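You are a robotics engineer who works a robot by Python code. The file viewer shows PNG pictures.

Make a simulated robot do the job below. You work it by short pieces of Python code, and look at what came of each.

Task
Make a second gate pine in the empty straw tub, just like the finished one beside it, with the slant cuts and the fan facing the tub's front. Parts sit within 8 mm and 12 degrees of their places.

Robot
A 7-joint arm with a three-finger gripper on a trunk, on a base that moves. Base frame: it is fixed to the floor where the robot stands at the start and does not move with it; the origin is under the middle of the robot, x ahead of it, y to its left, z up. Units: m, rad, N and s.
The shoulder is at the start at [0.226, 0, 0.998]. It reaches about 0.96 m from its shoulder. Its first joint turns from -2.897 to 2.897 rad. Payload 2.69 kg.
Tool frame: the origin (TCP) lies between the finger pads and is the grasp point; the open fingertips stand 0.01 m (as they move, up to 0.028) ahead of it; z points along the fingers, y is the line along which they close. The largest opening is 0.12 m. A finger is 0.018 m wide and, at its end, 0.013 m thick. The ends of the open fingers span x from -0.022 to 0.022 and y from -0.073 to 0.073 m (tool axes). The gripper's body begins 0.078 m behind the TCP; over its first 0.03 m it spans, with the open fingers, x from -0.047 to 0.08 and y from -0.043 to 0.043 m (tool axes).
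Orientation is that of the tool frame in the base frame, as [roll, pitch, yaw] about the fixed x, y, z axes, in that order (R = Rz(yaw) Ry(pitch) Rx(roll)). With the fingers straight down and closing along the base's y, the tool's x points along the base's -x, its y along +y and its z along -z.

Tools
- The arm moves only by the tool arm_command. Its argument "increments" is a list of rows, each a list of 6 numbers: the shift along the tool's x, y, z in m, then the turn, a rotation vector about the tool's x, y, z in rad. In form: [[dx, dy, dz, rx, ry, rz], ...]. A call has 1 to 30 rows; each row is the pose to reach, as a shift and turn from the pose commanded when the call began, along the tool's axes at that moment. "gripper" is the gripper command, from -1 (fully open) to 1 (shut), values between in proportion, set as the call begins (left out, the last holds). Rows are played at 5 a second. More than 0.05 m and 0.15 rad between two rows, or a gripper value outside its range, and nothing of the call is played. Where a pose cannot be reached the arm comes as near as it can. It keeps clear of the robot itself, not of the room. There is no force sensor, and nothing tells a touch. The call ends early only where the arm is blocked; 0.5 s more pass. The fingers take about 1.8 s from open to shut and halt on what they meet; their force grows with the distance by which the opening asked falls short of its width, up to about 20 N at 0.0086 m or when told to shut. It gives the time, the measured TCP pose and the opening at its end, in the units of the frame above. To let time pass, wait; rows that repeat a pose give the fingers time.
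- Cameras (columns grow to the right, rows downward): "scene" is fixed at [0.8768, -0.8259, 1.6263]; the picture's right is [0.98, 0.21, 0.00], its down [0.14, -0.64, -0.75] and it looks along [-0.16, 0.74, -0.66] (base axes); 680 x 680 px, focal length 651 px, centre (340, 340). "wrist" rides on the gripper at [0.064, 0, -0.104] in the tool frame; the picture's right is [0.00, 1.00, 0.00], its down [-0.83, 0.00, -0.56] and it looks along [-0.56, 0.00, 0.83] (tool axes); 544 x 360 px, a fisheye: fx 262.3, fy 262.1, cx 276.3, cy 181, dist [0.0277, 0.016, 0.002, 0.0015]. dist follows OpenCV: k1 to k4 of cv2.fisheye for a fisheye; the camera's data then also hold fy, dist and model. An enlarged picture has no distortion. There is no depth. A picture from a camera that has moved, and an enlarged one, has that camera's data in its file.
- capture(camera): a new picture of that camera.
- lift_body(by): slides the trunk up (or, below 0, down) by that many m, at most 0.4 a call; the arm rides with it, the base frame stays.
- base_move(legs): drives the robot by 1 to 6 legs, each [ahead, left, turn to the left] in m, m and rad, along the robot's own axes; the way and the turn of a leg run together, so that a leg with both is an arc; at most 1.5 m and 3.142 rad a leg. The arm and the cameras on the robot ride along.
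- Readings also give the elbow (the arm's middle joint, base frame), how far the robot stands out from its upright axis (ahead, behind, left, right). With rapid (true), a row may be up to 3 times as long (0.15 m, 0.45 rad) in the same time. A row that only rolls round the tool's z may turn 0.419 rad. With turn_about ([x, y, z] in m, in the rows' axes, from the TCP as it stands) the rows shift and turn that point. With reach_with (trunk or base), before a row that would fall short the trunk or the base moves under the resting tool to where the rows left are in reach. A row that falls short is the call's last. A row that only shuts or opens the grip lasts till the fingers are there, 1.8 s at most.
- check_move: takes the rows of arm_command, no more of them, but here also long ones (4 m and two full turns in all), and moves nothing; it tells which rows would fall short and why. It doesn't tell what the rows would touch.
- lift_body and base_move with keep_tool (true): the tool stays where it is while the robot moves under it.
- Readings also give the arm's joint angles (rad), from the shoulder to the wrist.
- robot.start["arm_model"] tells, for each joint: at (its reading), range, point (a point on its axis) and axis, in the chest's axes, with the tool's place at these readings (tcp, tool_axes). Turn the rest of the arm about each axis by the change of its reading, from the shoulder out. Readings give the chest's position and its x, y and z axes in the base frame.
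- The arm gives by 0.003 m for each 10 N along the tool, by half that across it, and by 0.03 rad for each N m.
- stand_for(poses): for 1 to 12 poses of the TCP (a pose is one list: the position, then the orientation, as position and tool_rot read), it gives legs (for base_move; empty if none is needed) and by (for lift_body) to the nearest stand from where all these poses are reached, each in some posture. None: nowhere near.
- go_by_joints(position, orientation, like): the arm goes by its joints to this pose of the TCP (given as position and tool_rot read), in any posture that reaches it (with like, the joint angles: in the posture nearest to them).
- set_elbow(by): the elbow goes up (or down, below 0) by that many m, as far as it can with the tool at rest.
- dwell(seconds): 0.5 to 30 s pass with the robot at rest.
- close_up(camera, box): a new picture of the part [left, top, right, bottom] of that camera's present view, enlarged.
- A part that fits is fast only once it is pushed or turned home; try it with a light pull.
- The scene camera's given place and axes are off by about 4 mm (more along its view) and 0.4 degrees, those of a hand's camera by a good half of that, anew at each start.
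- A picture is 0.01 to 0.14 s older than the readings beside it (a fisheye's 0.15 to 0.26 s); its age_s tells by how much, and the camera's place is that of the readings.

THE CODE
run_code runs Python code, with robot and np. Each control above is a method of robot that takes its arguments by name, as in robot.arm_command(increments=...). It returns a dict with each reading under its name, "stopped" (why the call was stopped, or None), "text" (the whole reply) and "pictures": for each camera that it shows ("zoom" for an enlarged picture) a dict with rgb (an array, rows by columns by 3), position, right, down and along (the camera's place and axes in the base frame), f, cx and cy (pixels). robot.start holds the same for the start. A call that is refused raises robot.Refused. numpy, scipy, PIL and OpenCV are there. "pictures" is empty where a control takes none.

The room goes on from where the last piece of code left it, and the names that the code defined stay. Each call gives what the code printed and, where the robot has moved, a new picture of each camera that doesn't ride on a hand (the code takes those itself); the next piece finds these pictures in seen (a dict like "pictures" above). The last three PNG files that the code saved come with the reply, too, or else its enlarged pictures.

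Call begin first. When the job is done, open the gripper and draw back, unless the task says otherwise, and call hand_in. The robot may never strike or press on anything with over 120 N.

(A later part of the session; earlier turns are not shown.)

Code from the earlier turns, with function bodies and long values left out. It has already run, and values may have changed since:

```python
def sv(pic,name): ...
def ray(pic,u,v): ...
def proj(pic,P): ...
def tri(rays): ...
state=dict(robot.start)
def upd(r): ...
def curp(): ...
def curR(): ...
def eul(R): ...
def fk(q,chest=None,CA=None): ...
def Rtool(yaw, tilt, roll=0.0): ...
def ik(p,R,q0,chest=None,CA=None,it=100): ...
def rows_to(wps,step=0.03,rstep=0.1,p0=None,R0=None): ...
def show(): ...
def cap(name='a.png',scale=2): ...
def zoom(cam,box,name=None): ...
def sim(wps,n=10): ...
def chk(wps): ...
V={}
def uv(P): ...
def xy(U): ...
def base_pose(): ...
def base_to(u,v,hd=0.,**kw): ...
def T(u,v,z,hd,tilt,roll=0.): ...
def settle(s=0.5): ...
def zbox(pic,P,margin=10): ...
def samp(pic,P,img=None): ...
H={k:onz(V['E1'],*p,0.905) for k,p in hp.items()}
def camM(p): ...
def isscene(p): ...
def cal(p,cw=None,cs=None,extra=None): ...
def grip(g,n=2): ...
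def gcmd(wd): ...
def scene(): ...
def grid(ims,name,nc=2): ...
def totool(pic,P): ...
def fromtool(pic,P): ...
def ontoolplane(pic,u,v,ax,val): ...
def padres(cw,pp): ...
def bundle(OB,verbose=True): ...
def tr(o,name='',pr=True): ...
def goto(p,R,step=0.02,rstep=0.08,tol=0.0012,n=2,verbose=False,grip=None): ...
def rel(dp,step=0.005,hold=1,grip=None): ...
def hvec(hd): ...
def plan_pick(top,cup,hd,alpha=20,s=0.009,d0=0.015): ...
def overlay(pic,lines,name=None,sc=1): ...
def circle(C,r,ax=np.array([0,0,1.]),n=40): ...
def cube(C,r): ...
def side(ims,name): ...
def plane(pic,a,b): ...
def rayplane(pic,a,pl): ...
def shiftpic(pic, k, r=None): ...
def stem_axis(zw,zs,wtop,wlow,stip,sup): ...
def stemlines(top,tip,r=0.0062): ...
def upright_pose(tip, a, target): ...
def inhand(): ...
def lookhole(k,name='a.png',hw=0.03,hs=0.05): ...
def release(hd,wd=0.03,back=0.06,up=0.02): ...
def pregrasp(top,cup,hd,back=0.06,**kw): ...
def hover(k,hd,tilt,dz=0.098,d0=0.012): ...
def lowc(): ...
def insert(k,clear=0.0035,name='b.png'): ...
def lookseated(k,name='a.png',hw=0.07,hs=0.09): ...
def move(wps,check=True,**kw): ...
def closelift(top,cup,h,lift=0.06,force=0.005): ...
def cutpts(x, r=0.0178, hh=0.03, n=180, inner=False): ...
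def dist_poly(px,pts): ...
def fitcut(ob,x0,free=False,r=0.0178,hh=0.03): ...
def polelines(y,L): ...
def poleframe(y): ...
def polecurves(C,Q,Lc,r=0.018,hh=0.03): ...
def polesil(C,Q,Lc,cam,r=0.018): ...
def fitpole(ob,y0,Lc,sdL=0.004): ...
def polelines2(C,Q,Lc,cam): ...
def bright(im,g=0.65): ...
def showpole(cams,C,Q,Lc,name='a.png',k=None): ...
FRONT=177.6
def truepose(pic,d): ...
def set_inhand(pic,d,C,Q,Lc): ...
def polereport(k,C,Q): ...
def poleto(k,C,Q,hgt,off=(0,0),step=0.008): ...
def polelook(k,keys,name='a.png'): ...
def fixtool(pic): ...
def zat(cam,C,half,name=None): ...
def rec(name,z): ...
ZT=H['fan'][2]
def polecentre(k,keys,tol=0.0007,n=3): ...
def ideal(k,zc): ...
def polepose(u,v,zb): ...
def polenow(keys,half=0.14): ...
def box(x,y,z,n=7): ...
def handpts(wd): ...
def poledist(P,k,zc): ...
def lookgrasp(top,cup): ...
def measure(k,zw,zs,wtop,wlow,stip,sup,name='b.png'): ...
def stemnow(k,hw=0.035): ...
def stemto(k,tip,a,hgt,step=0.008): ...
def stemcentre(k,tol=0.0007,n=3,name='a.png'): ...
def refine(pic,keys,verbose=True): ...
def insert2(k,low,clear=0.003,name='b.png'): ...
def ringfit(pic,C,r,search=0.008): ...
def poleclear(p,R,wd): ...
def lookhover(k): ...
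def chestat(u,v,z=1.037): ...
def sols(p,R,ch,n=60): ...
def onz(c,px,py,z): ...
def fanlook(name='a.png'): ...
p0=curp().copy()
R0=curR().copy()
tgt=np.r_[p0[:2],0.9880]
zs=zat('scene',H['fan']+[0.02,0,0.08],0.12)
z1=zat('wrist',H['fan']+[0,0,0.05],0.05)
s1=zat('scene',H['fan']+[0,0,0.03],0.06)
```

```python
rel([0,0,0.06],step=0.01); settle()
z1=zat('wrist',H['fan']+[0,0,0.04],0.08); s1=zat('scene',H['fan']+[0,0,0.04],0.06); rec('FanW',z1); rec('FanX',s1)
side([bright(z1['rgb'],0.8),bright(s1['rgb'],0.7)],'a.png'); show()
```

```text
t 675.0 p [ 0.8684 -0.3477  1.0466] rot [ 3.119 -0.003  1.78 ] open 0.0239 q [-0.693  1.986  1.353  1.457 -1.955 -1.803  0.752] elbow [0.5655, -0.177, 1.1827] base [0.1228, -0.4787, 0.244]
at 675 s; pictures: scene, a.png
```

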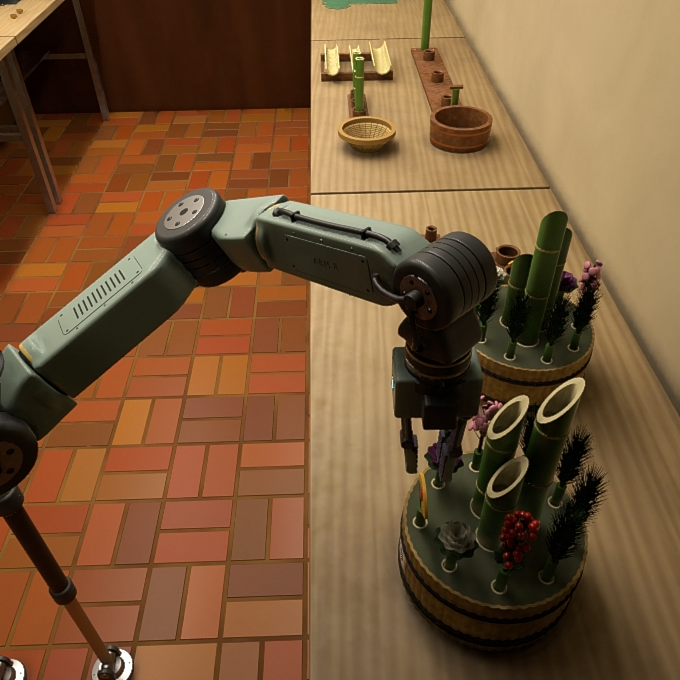

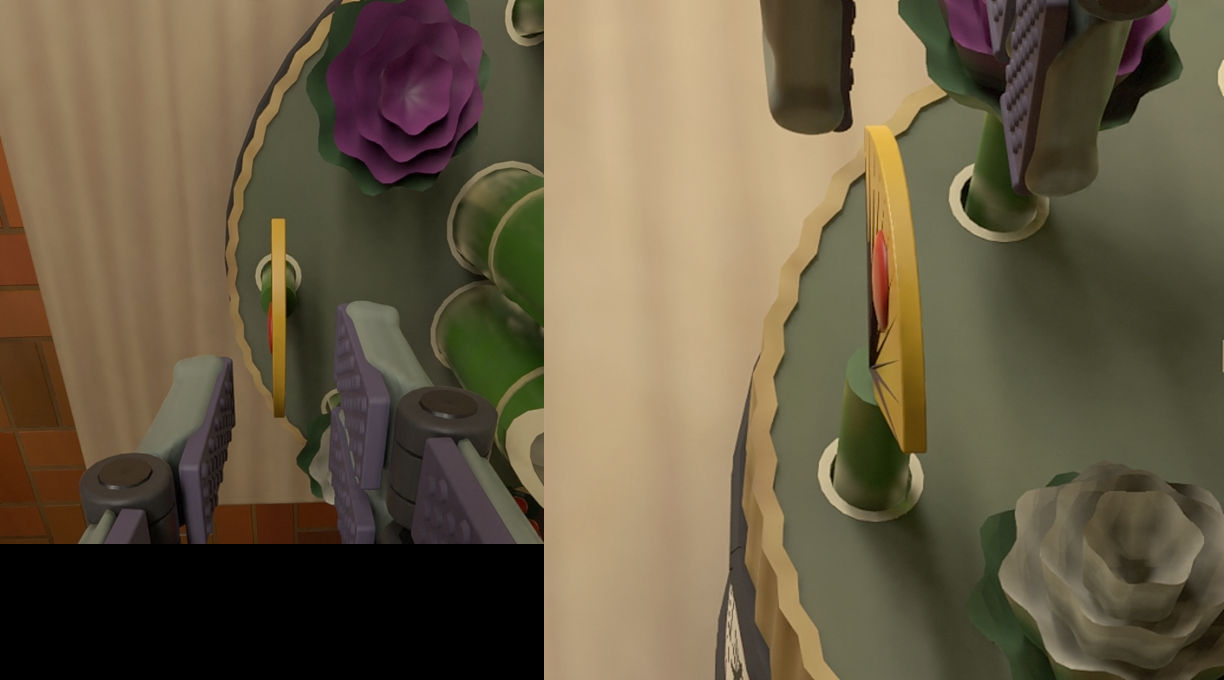

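```python
c=cal(V['FanW']); zc=ZT+0.031+0.0257
A=onz(c,278.5,219,zc);B=onz(c,279.5,416,zc); d=uv(A-B); print('blade',np.degrees(np.arctan2(d[1],d[0])),np.linalg.norm(d),uv((A+B)/2-H['fan']))
print(uv(tr([('FanW',279.5,416),('FanX',916-544,452)],'corner')-H['fan']))
move([T(0.66,-0.553,1.08,FRONT-90,90)],step=0.02,verbose=False)
base_to(-0.22,-0.45); settle()
wps=[T(0.47,-0.52,1.08,30,80),T(0.52,-0.54,1.05,0,30),T(0.56,-0.545,1.02,-2.4,-5)]
sim(wps); move(wps,step=0.03,rstep=0.12,verbose=False,grip=-1); settle(); show()
Ct=xy([0.86,-0.557,1.0]); zw=zat('wrist',Ct,0.2); rec('NF',zw); zs=zat('scene',Ct,0.2); rec('NS',zs)
side([bright(zw['rgb'],0.8),bright(zs['rgb'],0.8)],'a.png')
```

```text
blade 88.05472512390497 0.06464195737247787 [ 0.0009 -0.0003  0.0567]
corner [ 0.7559 -0.5854  0.9679] [0.3 0.3]
[-0.0005 -0.0327  0.0565]
base uv [-0.2154 -0.451   0.    ] -0.07064697695132481 stopped None
[-0.7633  1.9517  1.1238  1.7453 -1.8659 -1.921   1.5266] 0.0 [ 0.3231 -0.1734  1.1774]
[-0.9711  1.8697  1.2423  2.3379 -0.9705 -1.4507  1.6611] 0.0 [ 0.2705 -0.1266  1.1463]
[-0.9197  1.7141  1.727   2.3988  0.1329 -1.4511  1.3468] 0.0 [ 0.294  -0.1201  1.0754]
t 684.8 p [ 0.6778 -0.3895  1.0209] rot [ 0.031 -1.487 -2.96 ] open 0.1195 q [-0.918  1.703  1.717  2.396  0.126 -1.454  1.36 ] elbow [0.291, -0.1196, 1.0742] base [-0.0974, -0.4908, 0.248]
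at 685 s; pictures: scene, a.png
```

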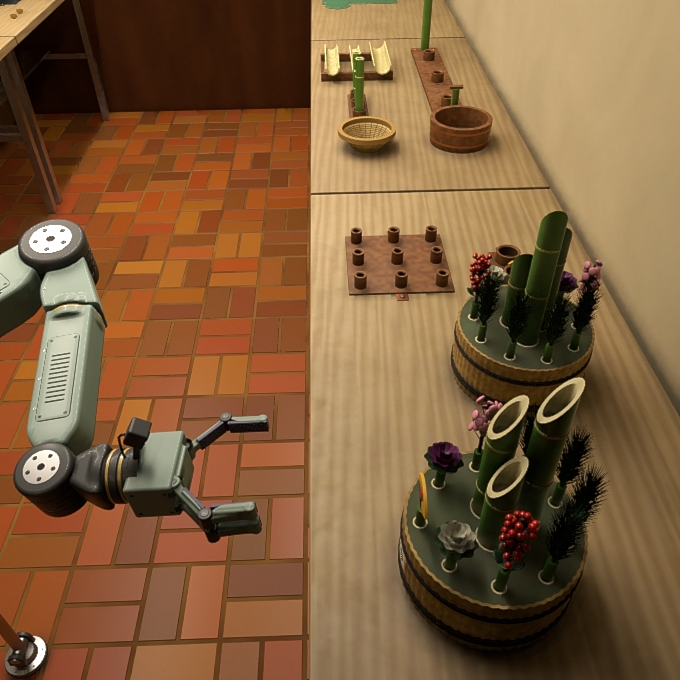

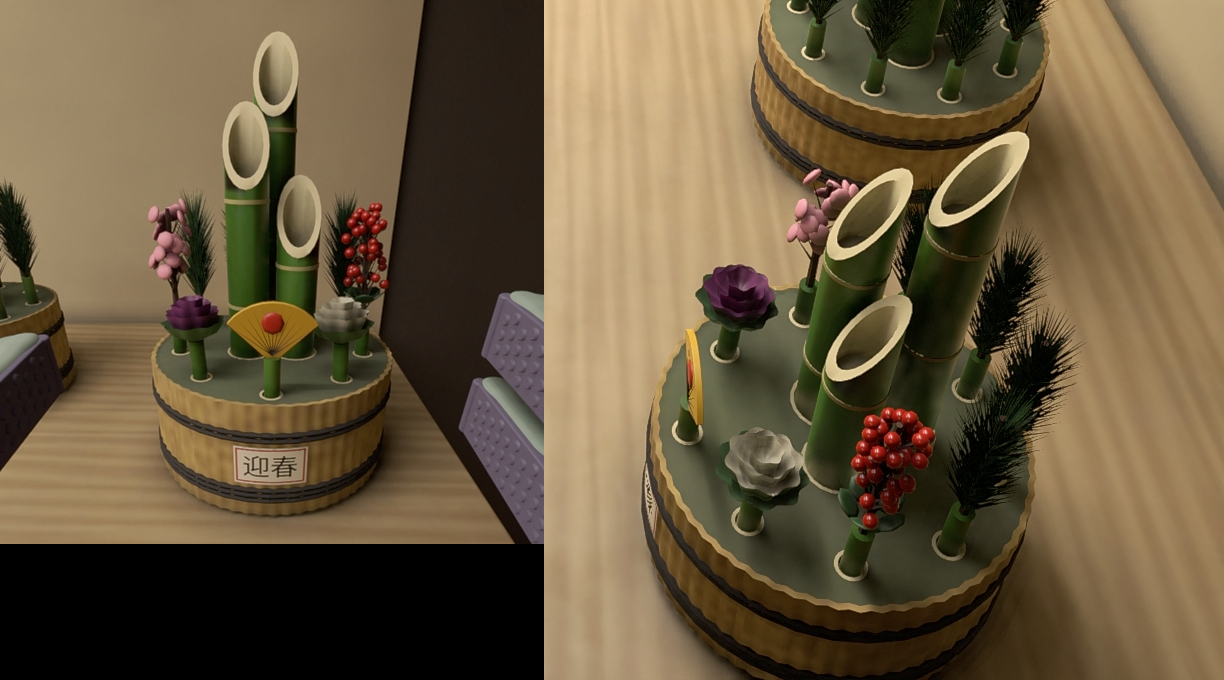

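```python
zw=zat('wrist',xy([0.86,-0.557,1.07]),0.11); zs=zat('scene',xy([0.86,-0.557,1.07]),0.11); rec('PW',zw); rec('PS',zs)
side([bright(zw['rgb'],0.8),bright(zs['rgb'],0.8)],'a.png')
zw2=zat('wrist',xy([0.85,-0.557,0.94]),0.12); zs2=zat('scene',xy([0.86,-0.557,0.93]),0.13)
L=[(circle(H[k]+[0,0,0.031],0.0062),(0,255,255)) for k in ('fan','cabL','cabR','sideL','sideR','pL1','pL2','pR1','pR2')]
side([overlay(zw2,L),overlay(zs2,L)],'b.png')
s0=robot.start['pictures']['scene']['rgb']; s1=robot.capture(camera='scene')['pictures']['scene']['rgb']
side([s0,s1],'c.png')
```

```text
(C, Q, Lc, cam)
at 685 s; pictures: a.png, b.png, c.png
```

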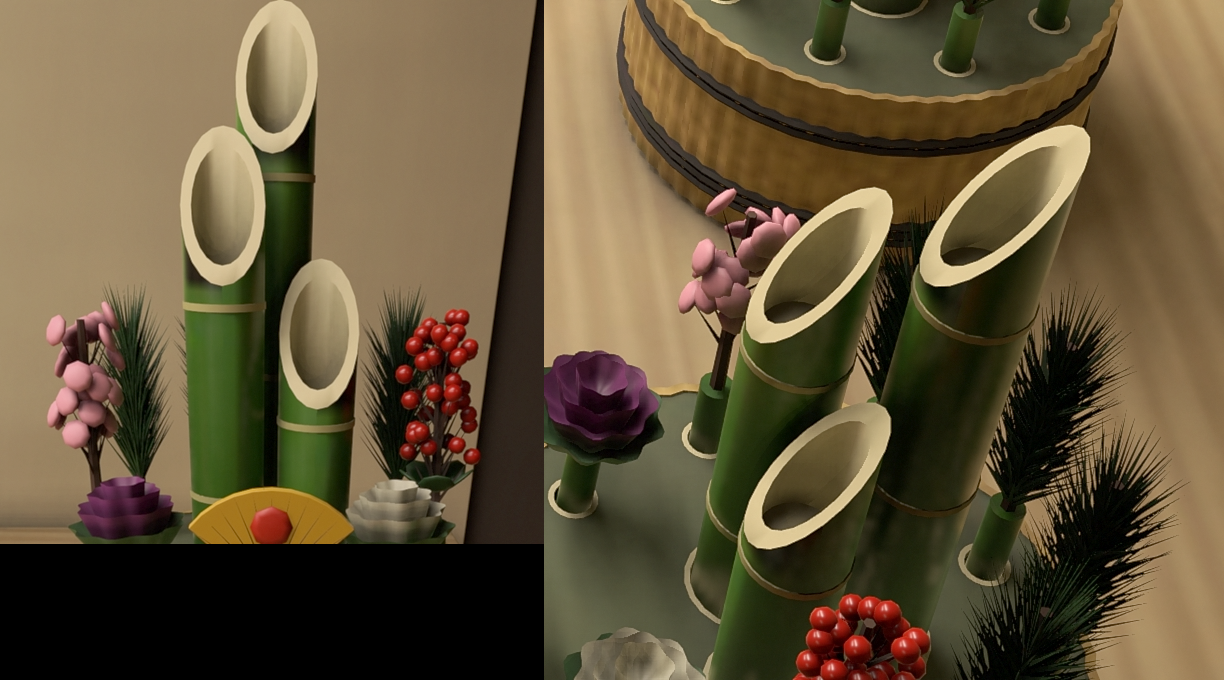

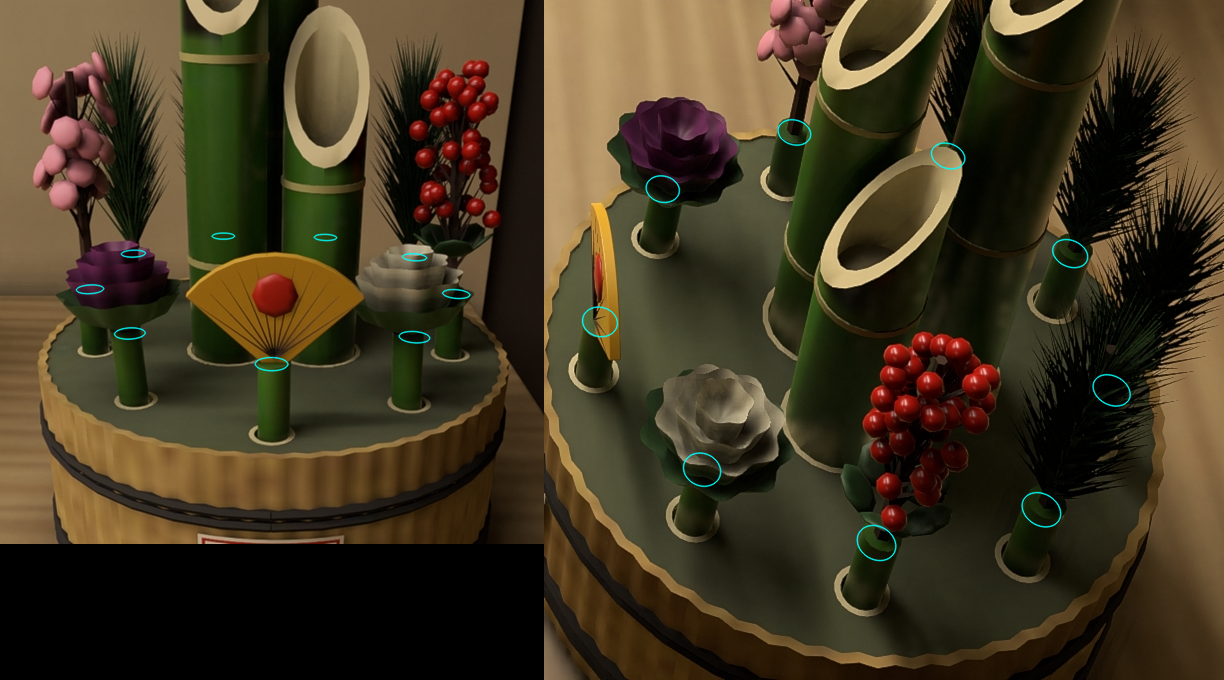

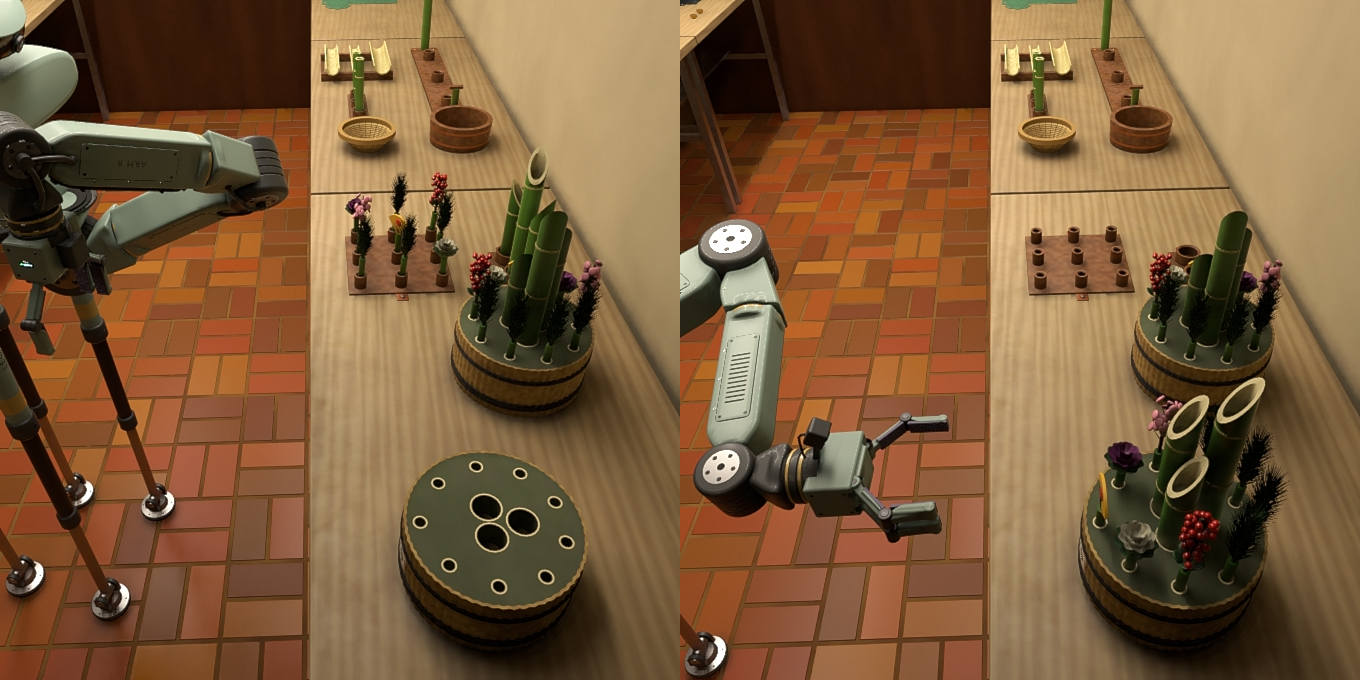

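```python
upd(robot.dwell(seconds=4))
zw=zat('wrist',xy([0.86,-0.557,1.07]),0.115); zs=zat('scene',xy([0.86,-0.557,1.07]),0.11)
ims=[]
for c in (zw,zs):
    c=dict(cal(c)); c['rgb']=bright(c['rgb'],0.8); L=[]
    for k,zc in (('short',1.03),('med',1.08),('tall',1.13)):
        C,Q=ideal(k,zc); L+=polelines2(C,Q,zc-ZT,c)
    ims.append(overlay(c,L))
side(ims,'a.png')
for n,a_,b_ in (('short',((323,260),(876-544,404)),((314,408),(757-544,549))),('med',((222,126),(878-544,188)),((225,285),(760-544,343))),('tall',((278,1),(1076-544,126)),((274,152),(932-544,287)))):
    print(n,uv(tr([('PW',*a_[0]),('PS',*a_[1])],pr=False)-H[n]+[0,0,ZT]),uv(tr([('PW',*b_[0]),('PS',*b_[1])],pr=False)-H[n]+[0,0,ZT]))
show()
```

```text
short [ 0.0127 -0.0002  1.0619] [-0.0142 -0.0004  0.9992]
med [0.0141 0.0008 1.1112] [-0.0141 -0.0025  1.0502]
tall [ 0.0142 -0.0008  1.1603] [-0.0155 -0.0014  1.1004]
t 688.8 p [ 0.6778 -0.3895  1.0209] rot [ 0.029 -1.488 -2.96 ] open 0.1195 q [-0.918  1.703  1.717  2.396  0.126 -1.454  1.36 ] elbow [0.291, -0.1196, 1.0742] base [-0.0974, -0.4908, 0.248]
at 689 s; pictures: scene, a.png
```

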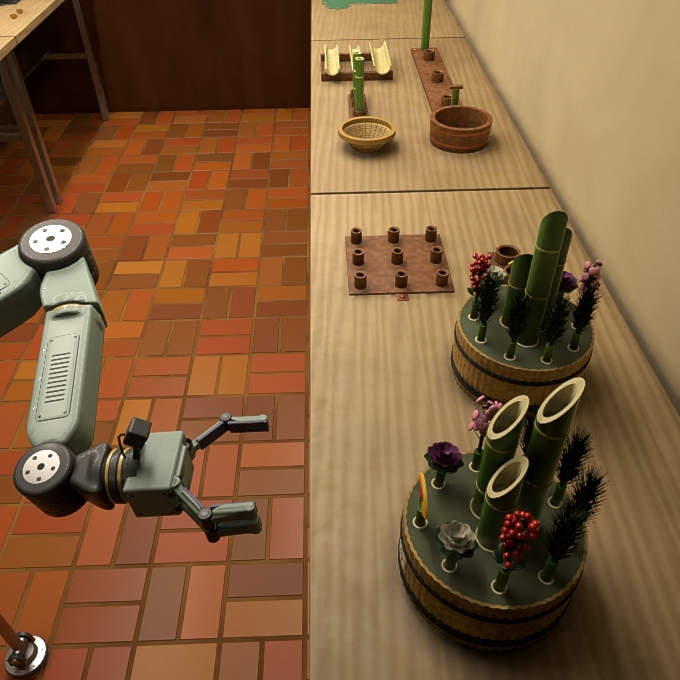

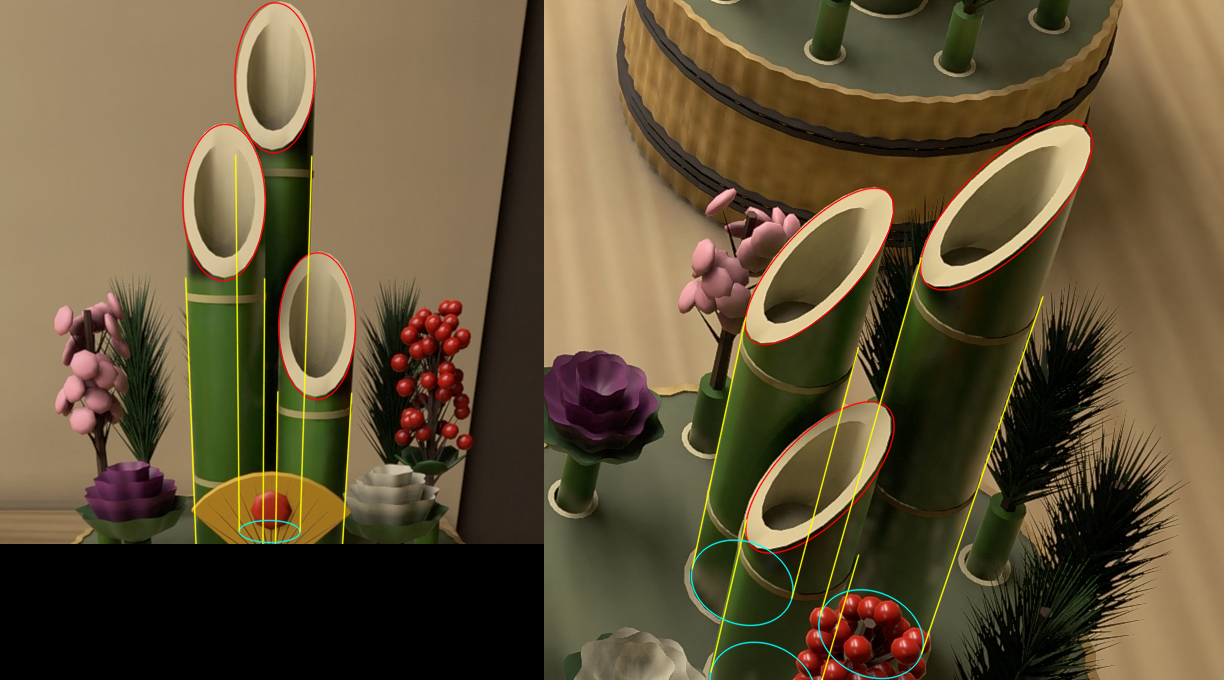

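Request:
hand_in()

```text
Handed in.
```

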